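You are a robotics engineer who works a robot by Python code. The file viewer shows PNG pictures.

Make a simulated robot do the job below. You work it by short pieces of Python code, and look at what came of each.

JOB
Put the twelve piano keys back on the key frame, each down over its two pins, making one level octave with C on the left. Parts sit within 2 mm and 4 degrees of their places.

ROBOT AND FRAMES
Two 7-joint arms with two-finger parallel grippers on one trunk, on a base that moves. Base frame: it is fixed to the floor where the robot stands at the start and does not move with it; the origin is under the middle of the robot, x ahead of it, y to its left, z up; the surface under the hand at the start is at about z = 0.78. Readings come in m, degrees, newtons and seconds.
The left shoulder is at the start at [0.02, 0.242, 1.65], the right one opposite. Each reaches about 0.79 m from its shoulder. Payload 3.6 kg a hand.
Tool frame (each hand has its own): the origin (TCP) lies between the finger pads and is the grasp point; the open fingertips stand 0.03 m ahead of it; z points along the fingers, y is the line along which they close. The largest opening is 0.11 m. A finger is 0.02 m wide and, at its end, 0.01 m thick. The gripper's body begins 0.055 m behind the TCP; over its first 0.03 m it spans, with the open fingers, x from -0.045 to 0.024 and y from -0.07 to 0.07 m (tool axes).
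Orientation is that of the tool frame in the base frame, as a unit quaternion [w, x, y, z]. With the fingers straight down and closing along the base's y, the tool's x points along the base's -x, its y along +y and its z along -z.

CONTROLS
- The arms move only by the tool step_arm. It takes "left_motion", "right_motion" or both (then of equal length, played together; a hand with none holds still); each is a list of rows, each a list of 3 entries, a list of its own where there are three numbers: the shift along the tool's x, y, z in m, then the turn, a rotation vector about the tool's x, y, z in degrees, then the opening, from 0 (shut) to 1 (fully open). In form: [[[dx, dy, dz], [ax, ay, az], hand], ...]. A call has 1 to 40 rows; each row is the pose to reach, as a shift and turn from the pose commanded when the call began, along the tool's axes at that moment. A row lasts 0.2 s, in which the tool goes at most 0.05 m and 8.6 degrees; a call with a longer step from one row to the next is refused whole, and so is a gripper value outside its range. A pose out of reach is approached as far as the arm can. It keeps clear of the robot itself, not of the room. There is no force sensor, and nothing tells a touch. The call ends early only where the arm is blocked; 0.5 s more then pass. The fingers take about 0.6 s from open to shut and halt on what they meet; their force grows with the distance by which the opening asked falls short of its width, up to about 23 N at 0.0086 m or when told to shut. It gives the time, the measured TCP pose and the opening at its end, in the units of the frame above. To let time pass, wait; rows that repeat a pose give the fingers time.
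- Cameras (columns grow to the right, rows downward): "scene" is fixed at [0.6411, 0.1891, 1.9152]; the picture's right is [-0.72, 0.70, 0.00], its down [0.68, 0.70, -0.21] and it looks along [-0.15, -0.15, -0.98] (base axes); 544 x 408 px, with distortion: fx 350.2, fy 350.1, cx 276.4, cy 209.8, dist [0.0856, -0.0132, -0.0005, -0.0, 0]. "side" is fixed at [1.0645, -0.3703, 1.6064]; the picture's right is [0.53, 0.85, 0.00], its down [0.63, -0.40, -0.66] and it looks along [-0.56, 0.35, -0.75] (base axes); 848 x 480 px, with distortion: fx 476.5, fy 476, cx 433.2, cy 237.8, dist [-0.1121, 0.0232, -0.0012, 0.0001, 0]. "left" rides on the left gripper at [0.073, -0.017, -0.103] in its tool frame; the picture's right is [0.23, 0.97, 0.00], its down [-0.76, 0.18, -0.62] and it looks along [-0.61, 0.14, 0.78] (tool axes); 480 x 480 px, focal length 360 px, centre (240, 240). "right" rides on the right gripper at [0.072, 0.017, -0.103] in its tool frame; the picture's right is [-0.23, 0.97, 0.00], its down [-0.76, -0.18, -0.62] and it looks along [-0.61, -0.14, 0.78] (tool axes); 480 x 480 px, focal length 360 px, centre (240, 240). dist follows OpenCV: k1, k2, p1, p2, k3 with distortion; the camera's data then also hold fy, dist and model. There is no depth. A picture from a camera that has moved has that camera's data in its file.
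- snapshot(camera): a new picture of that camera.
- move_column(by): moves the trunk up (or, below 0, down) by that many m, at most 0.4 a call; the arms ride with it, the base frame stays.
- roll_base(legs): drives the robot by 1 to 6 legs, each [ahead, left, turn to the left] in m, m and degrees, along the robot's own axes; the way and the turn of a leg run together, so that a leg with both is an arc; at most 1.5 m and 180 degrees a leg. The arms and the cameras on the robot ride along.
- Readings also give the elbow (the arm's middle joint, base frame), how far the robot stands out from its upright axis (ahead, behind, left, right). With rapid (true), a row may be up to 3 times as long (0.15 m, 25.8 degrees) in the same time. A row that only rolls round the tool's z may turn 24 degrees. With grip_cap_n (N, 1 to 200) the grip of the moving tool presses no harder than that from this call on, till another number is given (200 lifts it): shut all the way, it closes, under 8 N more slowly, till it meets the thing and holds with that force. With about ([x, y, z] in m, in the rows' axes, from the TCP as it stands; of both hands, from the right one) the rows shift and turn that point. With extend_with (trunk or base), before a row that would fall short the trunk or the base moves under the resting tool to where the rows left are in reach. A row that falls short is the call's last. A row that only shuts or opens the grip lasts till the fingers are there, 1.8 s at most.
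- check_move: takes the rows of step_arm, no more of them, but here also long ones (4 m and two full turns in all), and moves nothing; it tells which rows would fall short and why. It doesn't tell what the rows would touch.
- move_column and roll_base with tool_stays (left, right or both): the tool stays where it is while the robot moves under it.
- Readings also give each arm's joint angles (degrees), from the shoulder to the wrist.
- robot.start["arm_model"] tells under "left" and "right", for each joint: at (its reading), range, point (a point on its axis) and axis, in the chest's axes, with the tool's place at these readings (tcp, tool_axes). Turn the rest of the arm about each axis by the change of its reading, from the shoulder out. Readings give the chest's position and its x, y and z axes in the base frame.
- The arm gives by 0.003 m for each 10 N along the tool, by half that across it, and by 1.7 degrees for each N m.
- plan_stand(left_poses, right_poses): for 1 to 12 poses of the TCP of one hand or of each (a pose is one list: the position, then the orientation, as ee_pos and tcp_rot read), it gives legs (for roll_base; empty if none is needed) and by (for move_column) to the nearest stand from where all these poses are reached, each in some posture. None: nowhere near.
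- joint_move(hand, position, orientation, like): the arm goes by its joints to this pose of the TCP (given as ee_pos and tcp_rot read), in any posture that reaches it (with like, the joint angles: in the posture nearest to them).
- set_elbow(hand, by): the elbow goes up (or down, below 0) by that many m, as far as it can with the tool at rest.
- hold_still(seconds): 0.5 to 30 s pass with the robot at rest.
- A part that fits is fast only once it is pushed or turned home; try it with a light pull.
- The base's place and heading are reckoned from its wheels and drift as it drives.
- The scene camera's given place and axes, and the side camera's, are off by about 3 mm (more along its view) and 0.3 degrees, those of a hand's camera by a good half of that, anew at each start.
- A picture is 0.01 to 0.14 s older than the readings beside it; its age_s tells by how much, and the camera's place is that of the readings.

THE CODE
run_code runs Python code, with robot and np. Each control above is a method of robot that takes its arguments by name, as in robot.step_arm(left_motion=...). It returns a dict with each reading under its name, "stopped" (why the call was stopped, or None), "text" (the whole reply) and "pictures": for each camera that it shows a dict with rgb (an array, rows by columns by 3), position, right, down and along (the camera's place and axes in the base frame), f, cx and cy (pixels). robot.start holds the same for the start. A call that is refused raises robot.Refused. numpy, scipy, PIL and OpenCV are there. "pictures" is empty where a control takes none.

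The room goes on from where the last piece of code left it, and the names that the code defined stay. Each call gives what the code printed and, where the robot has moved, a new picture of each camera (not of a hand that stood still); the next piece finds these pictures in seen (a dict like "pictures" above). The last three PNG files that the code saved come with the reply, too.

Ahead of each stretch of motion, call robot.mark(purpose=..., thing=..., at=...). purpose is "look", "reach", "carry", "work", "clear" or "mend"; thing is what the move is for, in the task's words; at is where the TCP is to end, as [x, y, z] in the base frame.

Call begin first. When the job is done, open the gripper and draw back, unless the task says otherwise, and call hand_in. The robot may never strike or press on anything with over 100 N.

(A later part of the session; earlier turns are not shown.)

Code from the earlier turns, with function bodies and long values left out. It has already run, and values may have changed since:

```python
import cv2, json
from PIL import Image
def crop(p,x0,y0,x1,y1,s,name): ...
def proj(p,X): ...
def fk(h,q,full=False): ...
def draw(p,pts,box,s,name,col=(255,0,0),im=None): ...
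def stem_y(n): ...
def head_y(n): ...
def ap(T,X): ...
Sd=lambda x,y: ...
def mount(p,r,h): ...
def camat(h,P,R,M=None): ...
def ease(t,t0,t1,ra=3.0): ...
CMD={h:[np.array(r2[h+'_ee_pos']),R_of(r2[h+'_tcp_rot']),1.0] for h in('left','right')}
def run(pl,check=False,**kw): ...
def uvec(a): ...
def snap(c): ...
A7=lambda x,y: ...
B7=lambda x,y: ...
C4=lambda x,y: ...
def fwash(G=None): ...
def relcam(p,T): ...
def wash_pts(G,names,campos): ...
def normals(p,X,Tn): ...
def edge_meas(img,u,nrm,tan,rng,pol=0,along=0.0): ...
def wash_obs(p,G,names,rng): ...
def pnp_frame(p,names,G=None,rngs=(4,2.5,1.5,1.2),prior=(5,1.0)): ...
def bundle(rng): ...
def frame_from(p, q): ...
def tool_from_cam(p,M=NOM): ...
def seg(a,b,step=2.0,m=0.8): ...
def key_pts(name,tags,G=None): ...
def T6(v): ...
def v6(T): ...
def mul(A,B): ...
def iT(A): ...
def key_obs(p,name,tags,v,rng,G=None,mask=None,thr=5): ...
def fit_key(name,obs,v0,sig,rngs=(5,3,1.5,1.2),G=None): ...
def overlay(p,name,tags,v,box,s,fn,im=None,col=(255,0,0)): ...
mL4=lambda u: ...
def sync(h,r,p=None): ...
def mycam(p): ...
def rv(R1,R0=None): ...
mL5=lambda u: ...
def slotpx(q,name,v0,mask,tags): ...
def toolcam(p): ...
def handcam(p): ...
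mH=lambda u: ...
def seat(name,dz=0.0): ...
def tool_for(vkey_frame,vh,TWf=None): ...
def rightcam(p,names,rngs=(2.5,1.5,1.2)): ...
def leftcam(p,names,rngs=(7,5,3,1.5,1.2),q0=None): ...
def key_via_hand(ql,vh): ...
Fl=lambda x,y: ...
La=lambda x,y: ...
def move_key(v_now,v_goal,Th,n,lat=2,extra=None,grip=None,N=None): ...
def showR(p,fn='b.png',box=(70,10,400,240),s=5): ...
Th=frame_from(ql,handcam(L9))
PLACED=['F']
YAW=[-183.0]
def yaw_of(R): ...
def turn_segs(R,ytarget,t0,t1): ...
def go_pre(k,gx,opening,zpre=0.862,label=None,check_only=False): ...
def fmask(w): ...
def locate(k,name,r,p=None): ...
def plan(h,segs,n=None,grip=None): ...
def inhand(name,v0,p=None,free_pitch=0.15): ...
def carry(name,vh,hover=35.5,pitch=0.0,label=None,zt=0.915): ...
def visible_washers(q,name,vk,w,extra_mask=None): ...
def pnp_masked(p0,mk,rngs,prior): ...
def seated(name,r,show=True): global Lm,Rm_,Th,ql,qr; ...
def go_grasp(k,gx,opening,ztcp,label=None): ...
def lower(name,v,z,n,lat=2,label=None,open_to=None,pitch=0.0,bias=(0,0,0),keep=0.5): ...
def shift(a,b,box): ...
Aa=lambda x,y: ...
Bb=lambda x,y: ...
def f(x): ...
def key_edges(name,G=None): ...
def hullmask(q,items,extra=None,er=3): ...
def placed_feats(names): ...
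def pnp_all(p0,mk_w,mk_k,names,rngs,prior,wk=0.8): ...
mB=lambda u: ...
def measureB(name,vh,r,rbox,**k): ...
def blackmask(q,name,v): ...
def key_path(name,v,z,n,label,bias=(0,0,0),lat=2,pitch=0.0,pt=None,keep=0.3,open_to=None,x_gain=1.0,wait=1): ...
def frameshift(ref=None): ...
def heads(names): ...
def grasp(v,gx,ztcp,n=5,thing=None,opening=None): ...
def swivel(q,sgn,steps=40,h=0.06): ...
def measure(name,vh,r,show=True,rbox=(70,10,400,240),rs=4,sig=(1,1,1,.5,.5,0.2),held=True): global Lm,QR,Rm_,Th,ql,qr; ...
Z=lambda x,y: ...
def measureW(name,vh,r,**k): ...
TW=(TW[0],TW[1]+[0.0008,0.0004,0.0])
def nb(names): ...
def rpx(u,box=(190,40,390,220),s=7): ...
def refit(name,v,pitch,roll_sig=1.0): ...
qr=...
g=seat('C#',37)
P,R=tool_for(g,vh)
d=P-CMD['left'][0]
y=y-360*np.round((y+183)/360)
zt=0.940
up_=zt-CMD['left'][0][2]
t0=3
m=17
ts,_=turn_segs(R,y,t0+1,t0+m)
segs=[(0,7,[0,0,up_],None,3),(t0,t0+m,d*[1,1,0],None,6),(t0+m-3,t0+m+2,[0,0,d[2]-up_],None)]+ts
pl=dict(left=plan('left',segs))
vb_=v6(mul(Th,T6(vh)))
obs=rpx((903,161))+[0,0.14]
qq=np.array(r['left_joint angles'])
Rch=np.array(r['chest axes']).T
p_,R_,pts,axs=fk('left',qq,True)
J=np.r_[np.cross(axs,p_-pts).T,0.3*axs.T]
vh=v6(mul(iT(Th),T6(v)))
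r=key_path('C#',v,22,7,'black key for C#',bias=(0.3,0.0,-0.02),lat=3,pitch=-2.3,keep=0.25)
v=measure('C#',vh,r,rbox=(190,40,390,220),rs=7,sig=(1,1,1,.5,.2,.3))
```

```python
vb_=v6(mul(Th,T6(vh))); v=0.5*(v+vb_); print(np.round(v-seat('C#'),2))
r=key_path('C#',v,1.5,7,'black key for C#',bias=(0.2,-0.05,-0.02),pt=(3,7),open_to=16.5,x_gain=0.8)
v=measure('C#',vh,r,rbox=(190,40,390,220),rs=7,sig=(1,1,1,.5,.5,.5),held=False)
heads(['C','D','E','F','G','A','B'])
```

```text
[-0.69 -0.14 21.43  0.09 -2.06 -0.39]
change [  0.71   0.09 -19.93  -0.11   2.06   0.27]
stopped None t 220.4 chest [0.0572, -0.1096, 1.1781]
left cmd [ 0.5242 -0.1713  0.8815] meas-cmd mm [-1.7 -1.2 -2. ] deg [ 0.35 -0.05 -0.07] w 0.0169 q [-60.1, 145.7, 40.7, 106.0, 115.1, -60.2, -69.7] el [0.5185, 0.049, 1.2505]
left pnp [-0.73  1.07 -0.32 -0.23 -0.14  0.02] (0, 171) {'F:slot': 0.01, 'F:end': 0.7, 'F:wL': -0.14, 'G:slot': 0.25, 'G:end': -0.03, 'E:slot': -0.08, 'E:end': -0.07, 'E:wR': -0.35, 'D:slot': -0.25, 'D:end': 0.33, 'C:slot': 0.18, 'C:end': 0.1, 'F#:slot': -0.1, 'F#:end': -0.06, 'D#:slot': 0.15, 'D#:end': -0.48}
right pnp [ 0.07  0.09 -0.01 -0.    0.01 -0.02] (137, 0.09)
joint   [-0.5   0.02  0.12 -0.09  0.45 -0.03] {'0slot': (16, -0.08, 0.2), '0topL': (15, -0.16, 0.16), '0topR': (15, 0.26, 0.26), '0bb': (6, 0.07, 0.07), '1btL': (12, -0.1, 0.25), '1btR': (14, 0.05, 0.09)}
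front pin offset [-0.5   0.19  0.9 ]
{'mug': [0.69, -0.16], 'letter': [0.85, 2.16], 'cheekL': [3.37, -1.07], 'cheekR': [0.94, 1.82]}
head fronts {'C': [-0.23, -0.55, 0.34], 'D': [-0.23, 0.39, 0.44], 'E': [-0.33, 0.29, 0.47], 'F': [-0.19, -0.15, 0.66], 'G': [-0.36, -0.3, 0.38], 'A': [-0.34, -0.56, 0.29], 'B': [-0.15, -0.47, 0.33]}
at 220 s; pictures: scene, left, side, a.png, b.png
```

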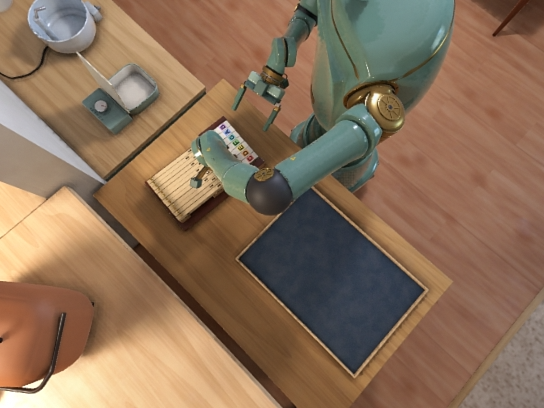

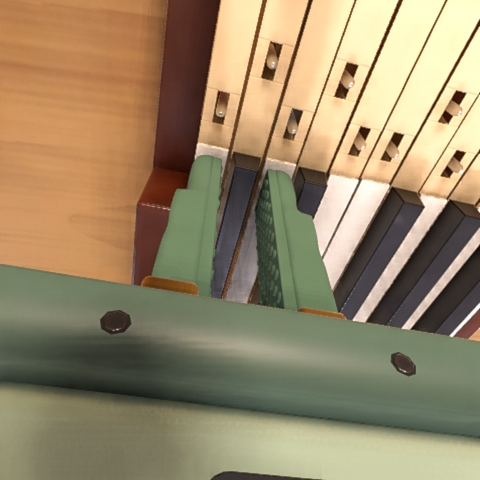

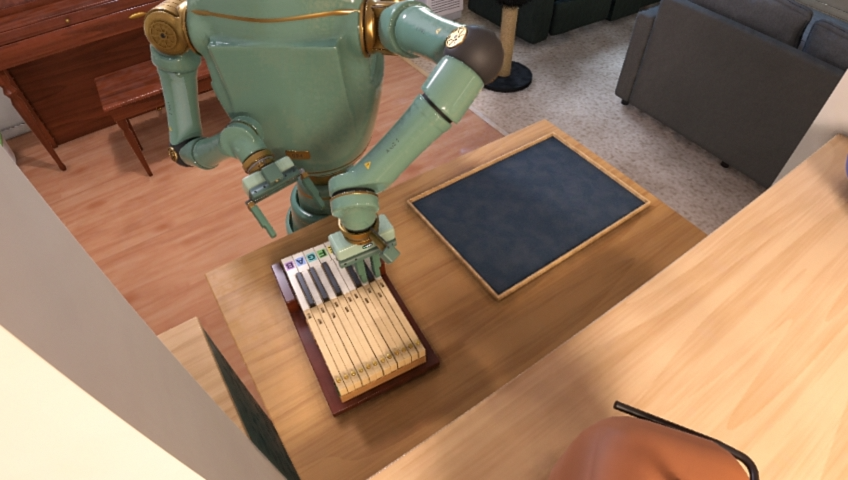

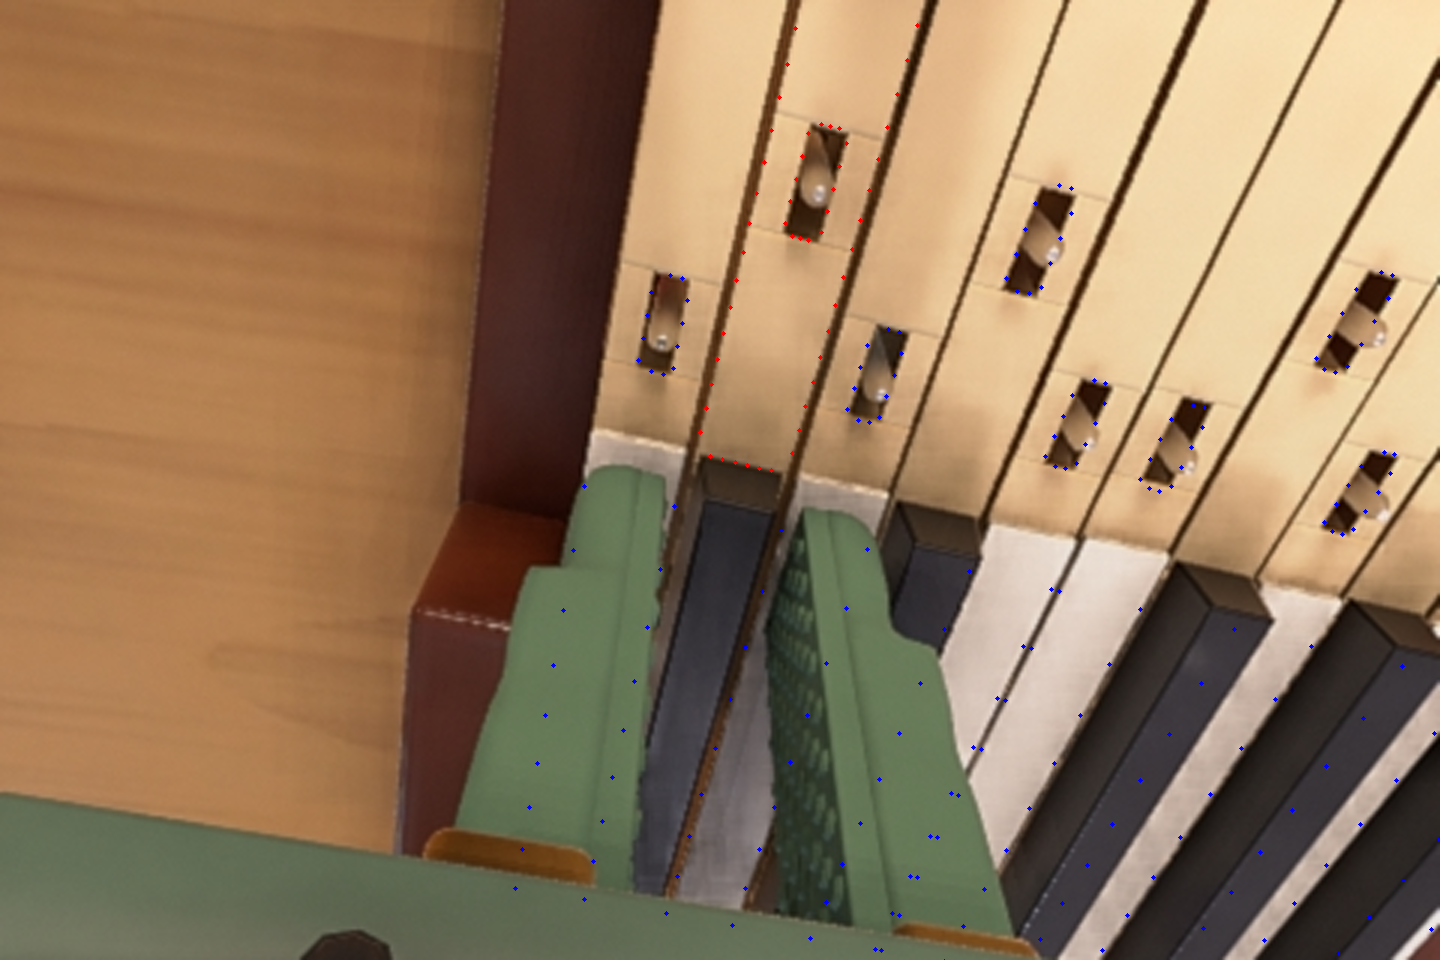

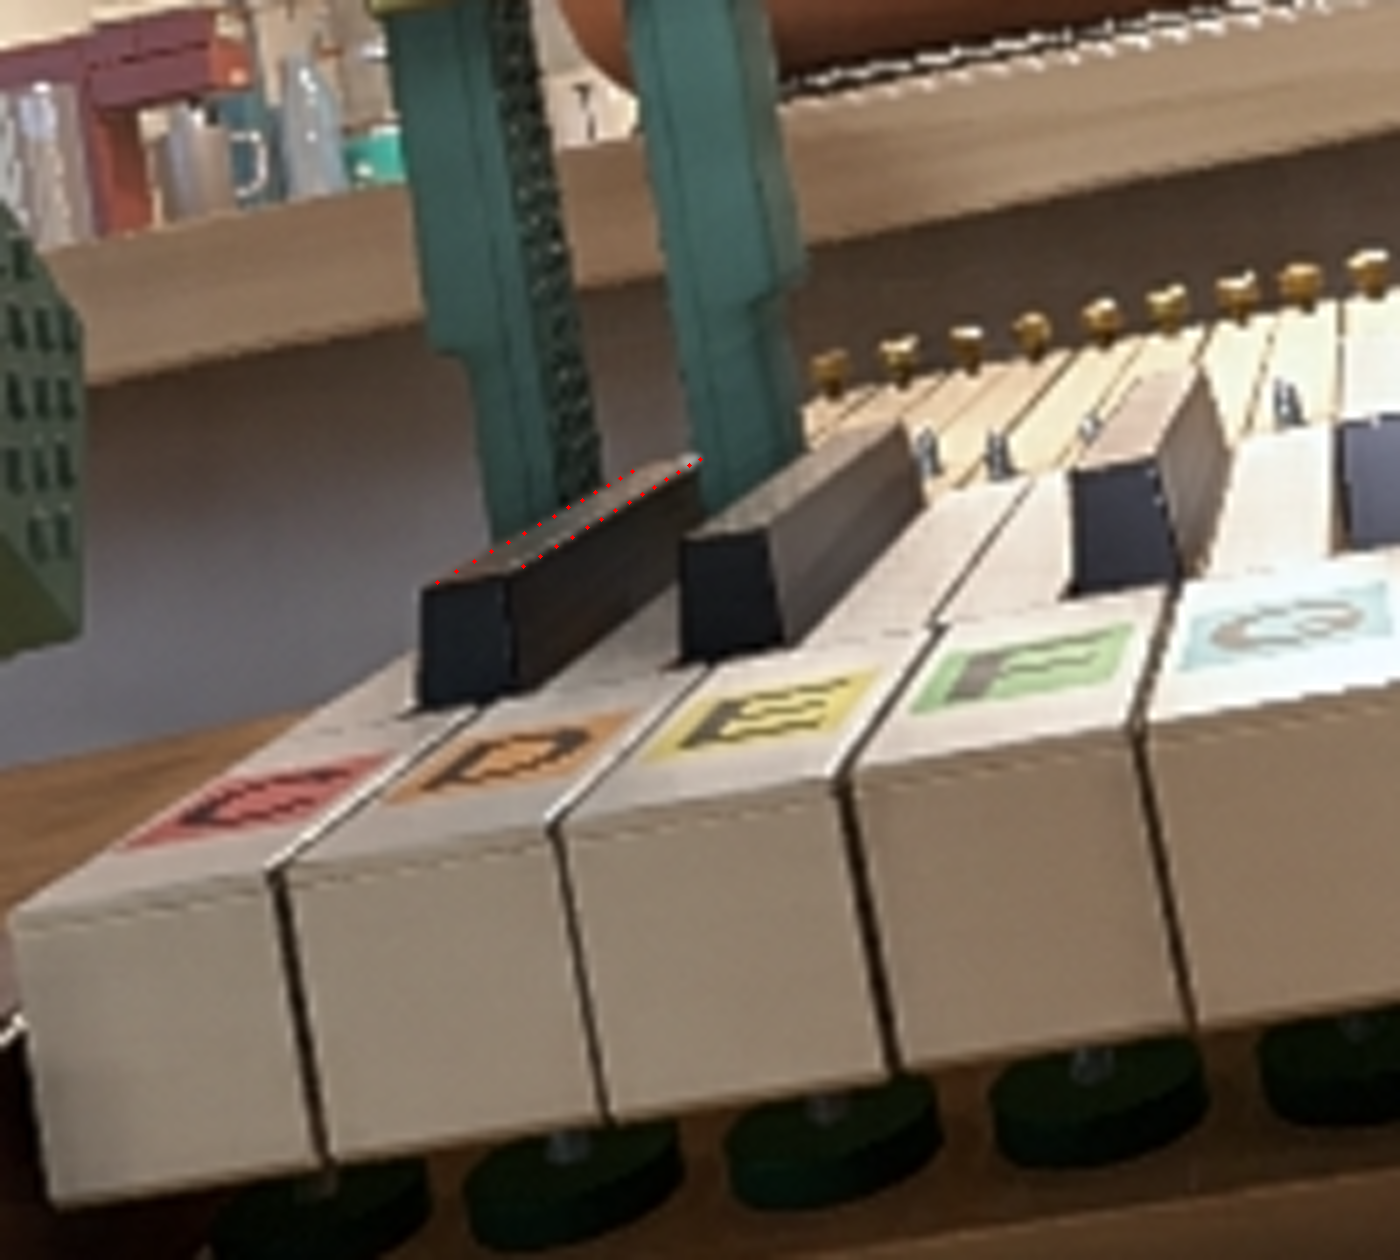

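```python
PLACED.append('C#'); QR=qr
N=11
pl=dict(left=plan('left',[(0,9,[0,0,0.125],None,4),(4,N,[-0.015,0.05,0],None,3)],N,grip=[(5,10,1.0)]),
        right=plan('right',[(2,N,[-0.035,-0.015,0.07],None,4)],N))
for a_,b_ in zip(pl['left'][1],pl['right'][1]): print(np.round(a_[0],3),round(a_[2],2),np.round(b_[0],3),round(b_[2],2))
if 'every row' in run(pl,check=True)['text']:
    robot.mark(purpose='clear',thing='piano keys',at=[float(a) for a in pl['left'][1][-1][0]])
    r=run(pl)
```

```text
[ 0.524 -0.171  0.883] 0.15 [ 0.318 -0.248  0.901] 1.0
[ 0.524 -0.171  0.891] 0.15 [ 0.318 -0.248  0.901] 1.0
[ 0.524 -0.171  0.908] 0.15 [ 0.318 -0.248  0.902] 1.0
[ 0.524 -0.171  0.932] 0.15 [ 0.316 -0.249  0.907] 1.0
[ 0.524 -0.17   0.957] 0.15 [ 0.311 -0.251  0.916] 1.0
[ 0.522 -0.164  0.98 ] 0.32 [ 0.304 -0.254  0.929] 1.0
[ 0.519 -0.153  0.997] 0.49 [ 0.297 -0.257  0.943] 1.0
[ 0.515 -0.14   1.005] 0.66 [ 0.291 -0.26   0.957] 1.0
[ 0.511 -0.129  1.007] 0.83 [ 0.286 -0.262  0.966] 1.0
[ 0.51  -0.122  1.007] 1.0 [ 0.284 -0.263  0.971] 1.0
[ 0.509 -0.121  1.007] 1.0 [ 0.283 -0.263  0.971] 1.0
right hand would fall short: row 8, 9, 10, 11 (row 8: joint 4 at its end (1 is at the shoulder); short by 0.01 m and 0.0 degrees; the last pose is in reach with the trunk moved by 0.05 m; with extend_with the robot looks for a place from which the rows are in reach)
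at 220 s; pictures: scene, side
```

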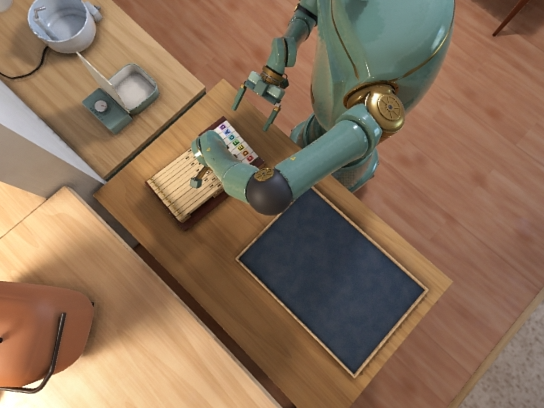

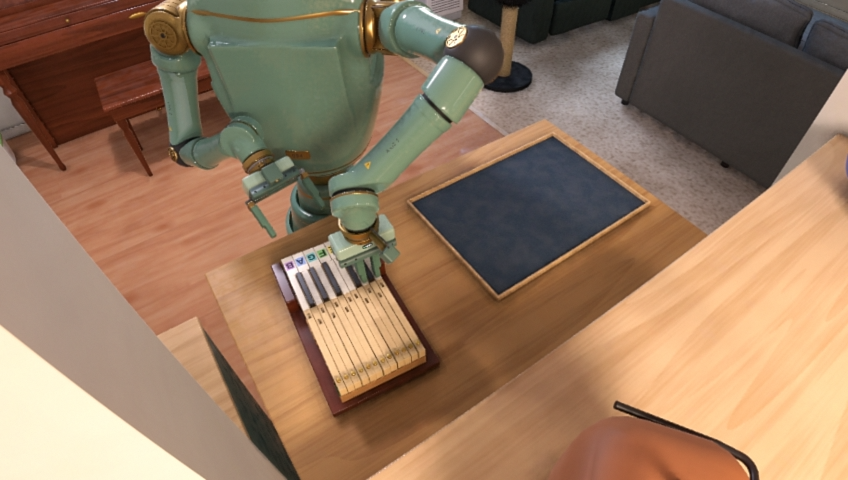

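```python
N=11
pl=dict(left=plan('left',[(0,9,[0,0,0.125],None,4),(4,N,[-0.015,0.05,0],None,3)],N,grip=[(5,10,1.0)]),
        right=plan('right',[(3,N,[-0.018,-0.012,0.032],None,3)],N))
if 'every row' in run(pl,check=True)['text']:
    robot.mark(purpose='clear',thing='piano keys',at=[float(a) for a in pl['left'][1][-1][0]])
    r=run(pl)
    Rm_=snap('right'); showR(Rm_,'b.png',(40,0,440,260),3)
    sd_=snap('side'); crop(sd_,255,215,455,425,5,'a.png')
```

```text
every row is in reach
stopped None t 223.0 chest [0.057, -0.1096, 1.1785]
left cmd [ 0.5092 -0.1213  1.0065] meas-cmd mm [-0.5 -2.1 -0.7] deg [ 0.13  0.3  -0.18] w 0.1101 q [-40.6, 132.2, 43.3, 119.2, 129.5, -79.0, -67.8] el [0.4945, 0.1423, 1.3074]
right cmd [ 0.3004 -0.2597  0.9335] meas-cmd mm [-0.  -1.3 -1. ] deg [ 0.07  0.34 -0.05] w 0.11 q [14.5, 17.0, -52.5, 141.1, 28.8, -87.4, 40.2] el [-0.0717, -0.4002, 0.8723]
at 223 s; pictures: scene, right, left, side, b.png, a.png
```

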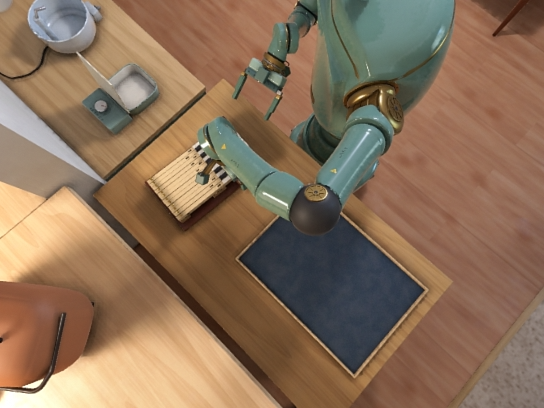

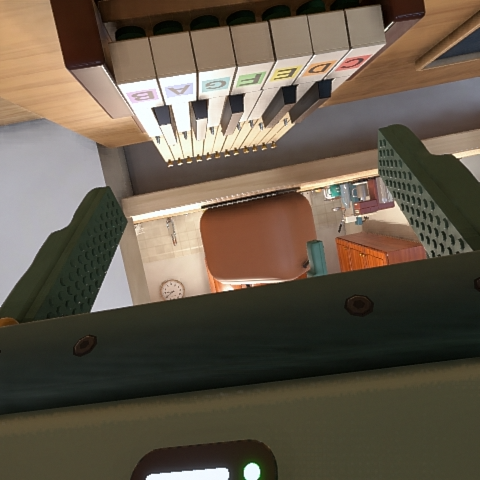

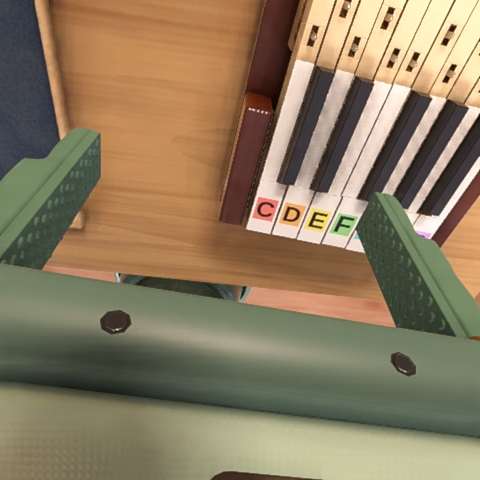

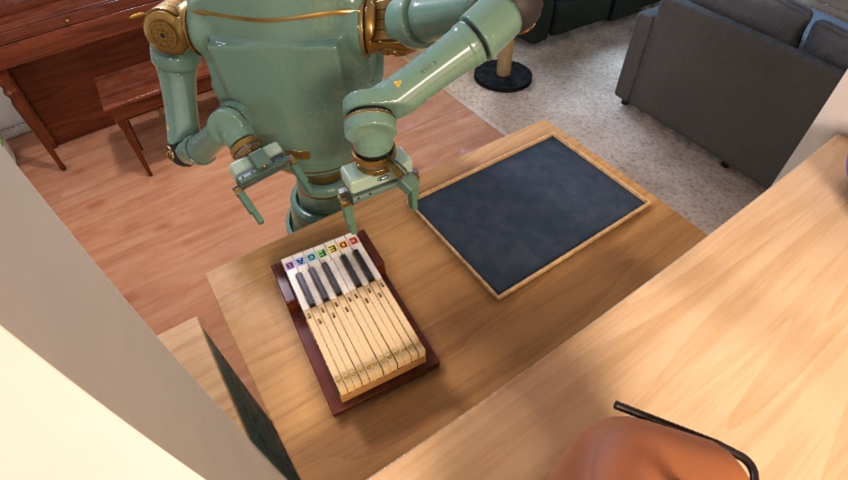

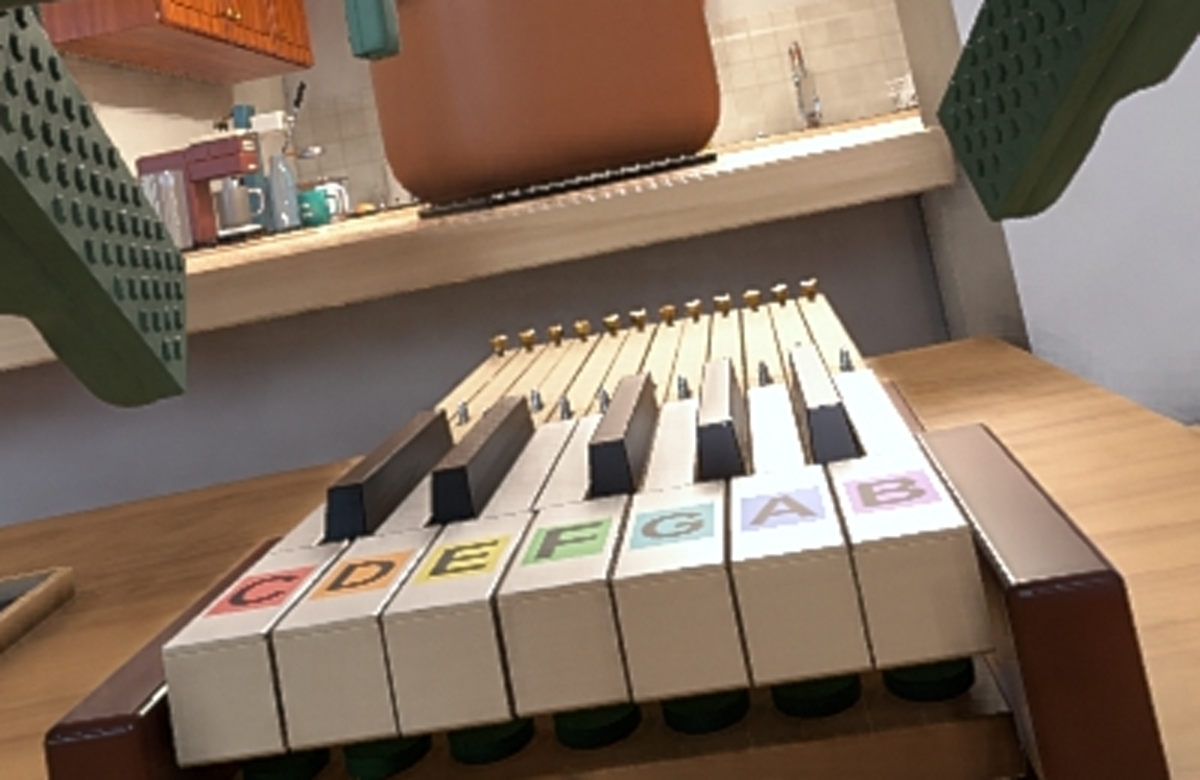

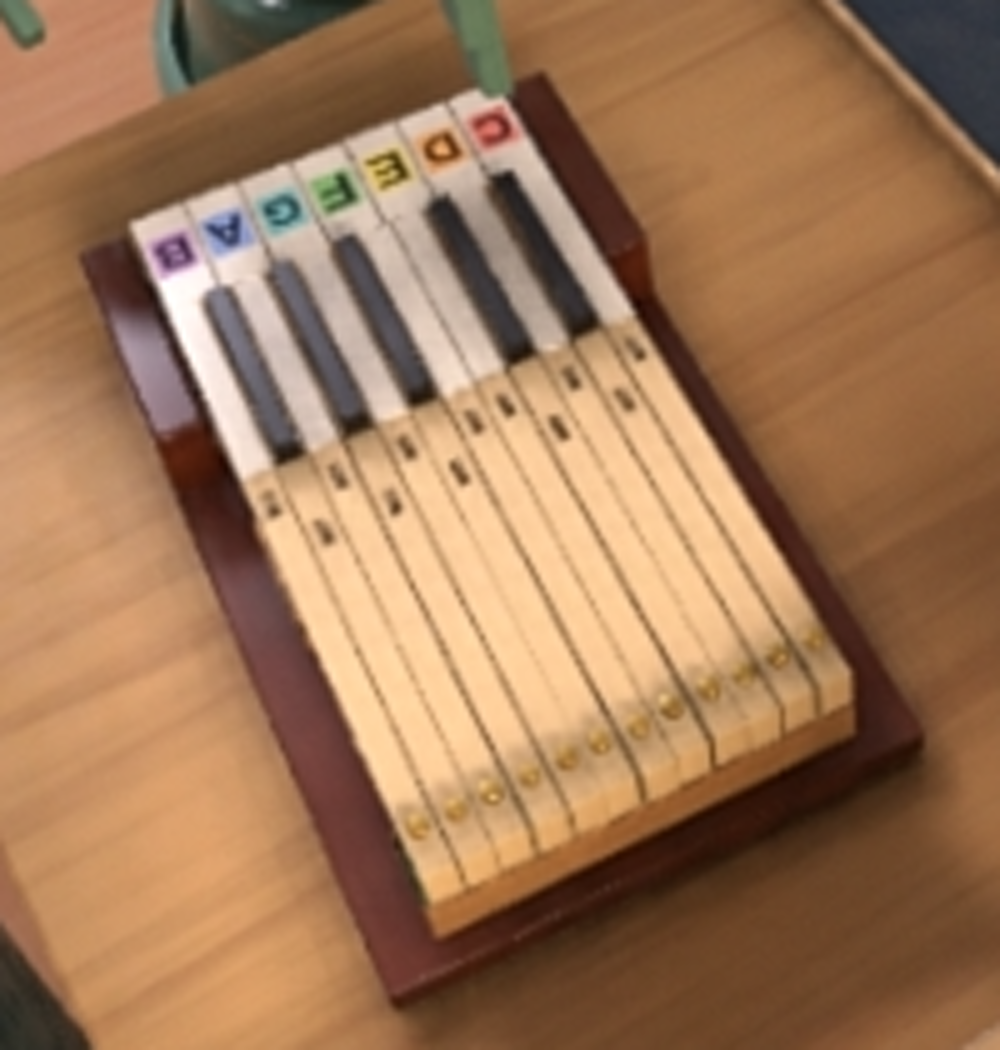

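```python
Rm_=snap('right'); rgb=Rm_['rgb'].astype(np.float32)
q=relcam(mycam(Rm_),TW)
def allpts(tags,names):
    X=[];Tn=[];I=[]
    for n_ in names:
        x_,t_,i_=key_pts(n_,tags); T=T6(seat(n_)); X.append(ap(T,x_)); Tn.append(t_@T[0].T); I+=[n_]*len(x_)
    return np.vstack(X),np.vstack(Tn),np.array(I)
W7=['C','D','E','F','G','A','B']; B5=['C#','D#','F#','G#','A#']
def line_dev(a,b,names,pts_fn,rng=4):
    out={}
    for n_ in names:
        X=pts_fn(n_); Tn=np.tile([0,1.,0],(len(X),1)); u,n,t=normals(q,X,Tn); d,st=edge_meas(rgb,u,n,t,rng)
        s=np.sum((proj(q,X+[0,0,1e-3])-u)*n,1); ok=st>3
        out[n_]=(X[:,1].mean(),np.median((d/s)[ok]))
    y_=np.array([o[0] for o in out.values()]); z_=np.array([o[1] for o in out.values()]); c=np.polyfit(y_,z_,1)
    print(a,dict(zip(names,np.round(z_-np.polyval(c,y_),2).tolist())),'mean vs model',round(z_.mean(),2))
line_dev('white front bottoms, mm off their line',None,W7,lambda n_:np.array([[-0.1535,head_y(n_)+dy,0.0] for dy in np.linspace(-.008,.008,9)]),3)
line_dev('black front tops, mm off their line',None,B5,lambda n_:np.array([[-0.100,stem_y(n_)+dy,0.0343] for dy in np.linspace(-.003,.003,7)]),3)
showR(Rm_,'b.png',(110,40,390,180),5)
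```

```text
numpy/_core/fromnumeric.py:3860: RuntimeWarning: Mean of empty slice.
  return _methods._mean(a, axis=axis, dtype=dtype,
numpy/_core/_methods.py:144: RuntimeWarning: invalid value encountered in scalar divide
  ret = ret.dtype.type(ret / rcount)
white front bottoms, mm off their line {'C': nan, 'D': nan, 'E': nan, 'F': nan, 'G': nan, 'A': nan, 'B': nan} mean vs model nan
black front tops, mm off their line {'C#': 1.31, 'D#': -0.89, 'F#': -1.79, 'G#': 0.8, 'A#': 0.57} mean vs model -1.24
at 223 s; pictures: b.png
```

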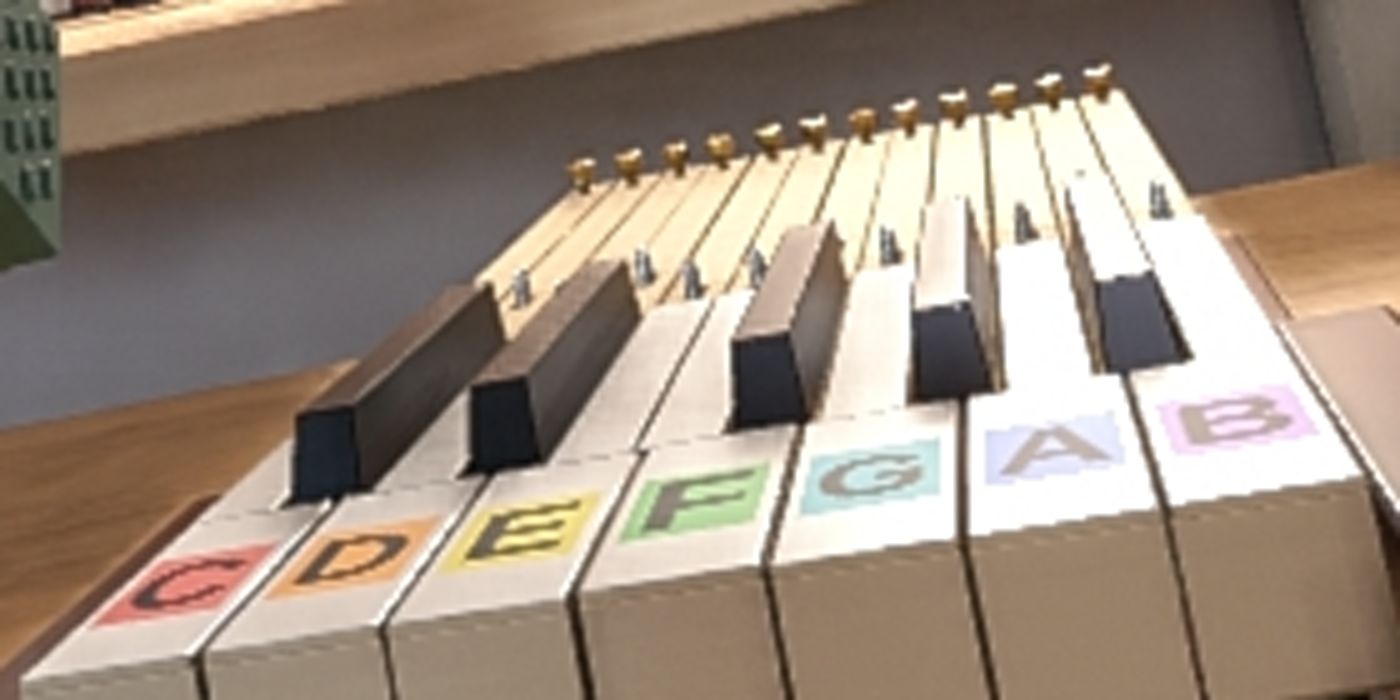

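```python
from scipy import ndimage as ndi
G_=Rm_['rgb'].astype(float).mean(2)
def edge_at(u,half,rng=4):
    ys=np.arange(-rng,rng+.01,.1); out=[]
    for dx in np.linspace(-half,half,7):
        pr=ndi.map_coordinates(G_,[u[1]+ys-0.155*dx,np.full(len(ys),u[0]+dx)],order=3)
        gd=np.abs(np.gradient(ndi.gaussian_filter1d(pr,4))); out.append(ys[np.argmax(gd)])
    return np.array([u[0],u[1]+np.median(out)])
def straight(label,names,U,mmpx):
    U=np.array(U); c=np.polyfit(U[:,0],U[:,1],1); print(label,dict(zip(names,np.round((U[:,1]-np.polyval(c,U[:,0]))*mmpx,2).tolist())))
Ub=[edge_at(rpx(u,(110,40,390,180),5),3,2.5) for u in [(325,410),(500,381),(762,336),(943,306),(1125,277)]]
straight('black tops, mm',B5,Ub,13.71*8/np.linalg.norm(Ub[0]-Ub[-1])*9/8)
Uw=[edge_at(rpx((x_,766+(x_-180)*(650-766)/(992-180)),(40,0,440,260),3),9,3) for x_ in (232,343,457,574,692,812,933)]
straight('white fronts, mm',W7,Uw,141/np.linalg.norm(Uw[0]-Uw[-1]))
c=draw({**q,'rgb':Rm_['rgb']},np.zeros((1,3))+[0,0,5],(90,0,400,180),4,'b.png')
for u in Ub+Uw: cv2.circle(c,(int((u[0]-90+.5)*4),int((u[1]+.5)*4)),3,(255,0,0),-1)
Image.fromarray(c[::-1,::-1].copy()).save('b.png')
```

```text
black tops, mm {'C#': 0.02, 'D#': -0.08, 'F#': 0.05, 'G#': 0.11, 'A#': -0.09}
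white fronts, mm {'C': -0.2, 'D': 0.03, 'E': -0.04, 'F': 0.43, 'G': 0.01, 'A': -0.11, 'B': -0.12}
at 223 s; pictures: b.png
```

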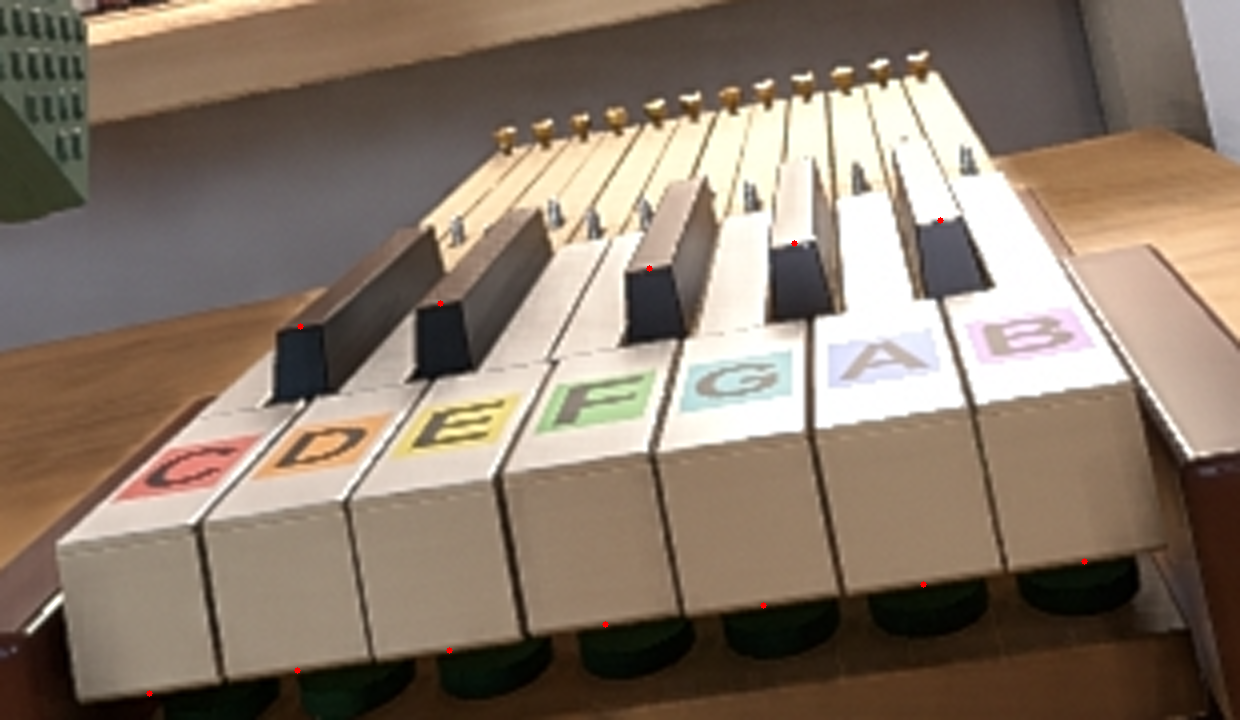

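Request:
hand_in()

```text
Handed in.
```

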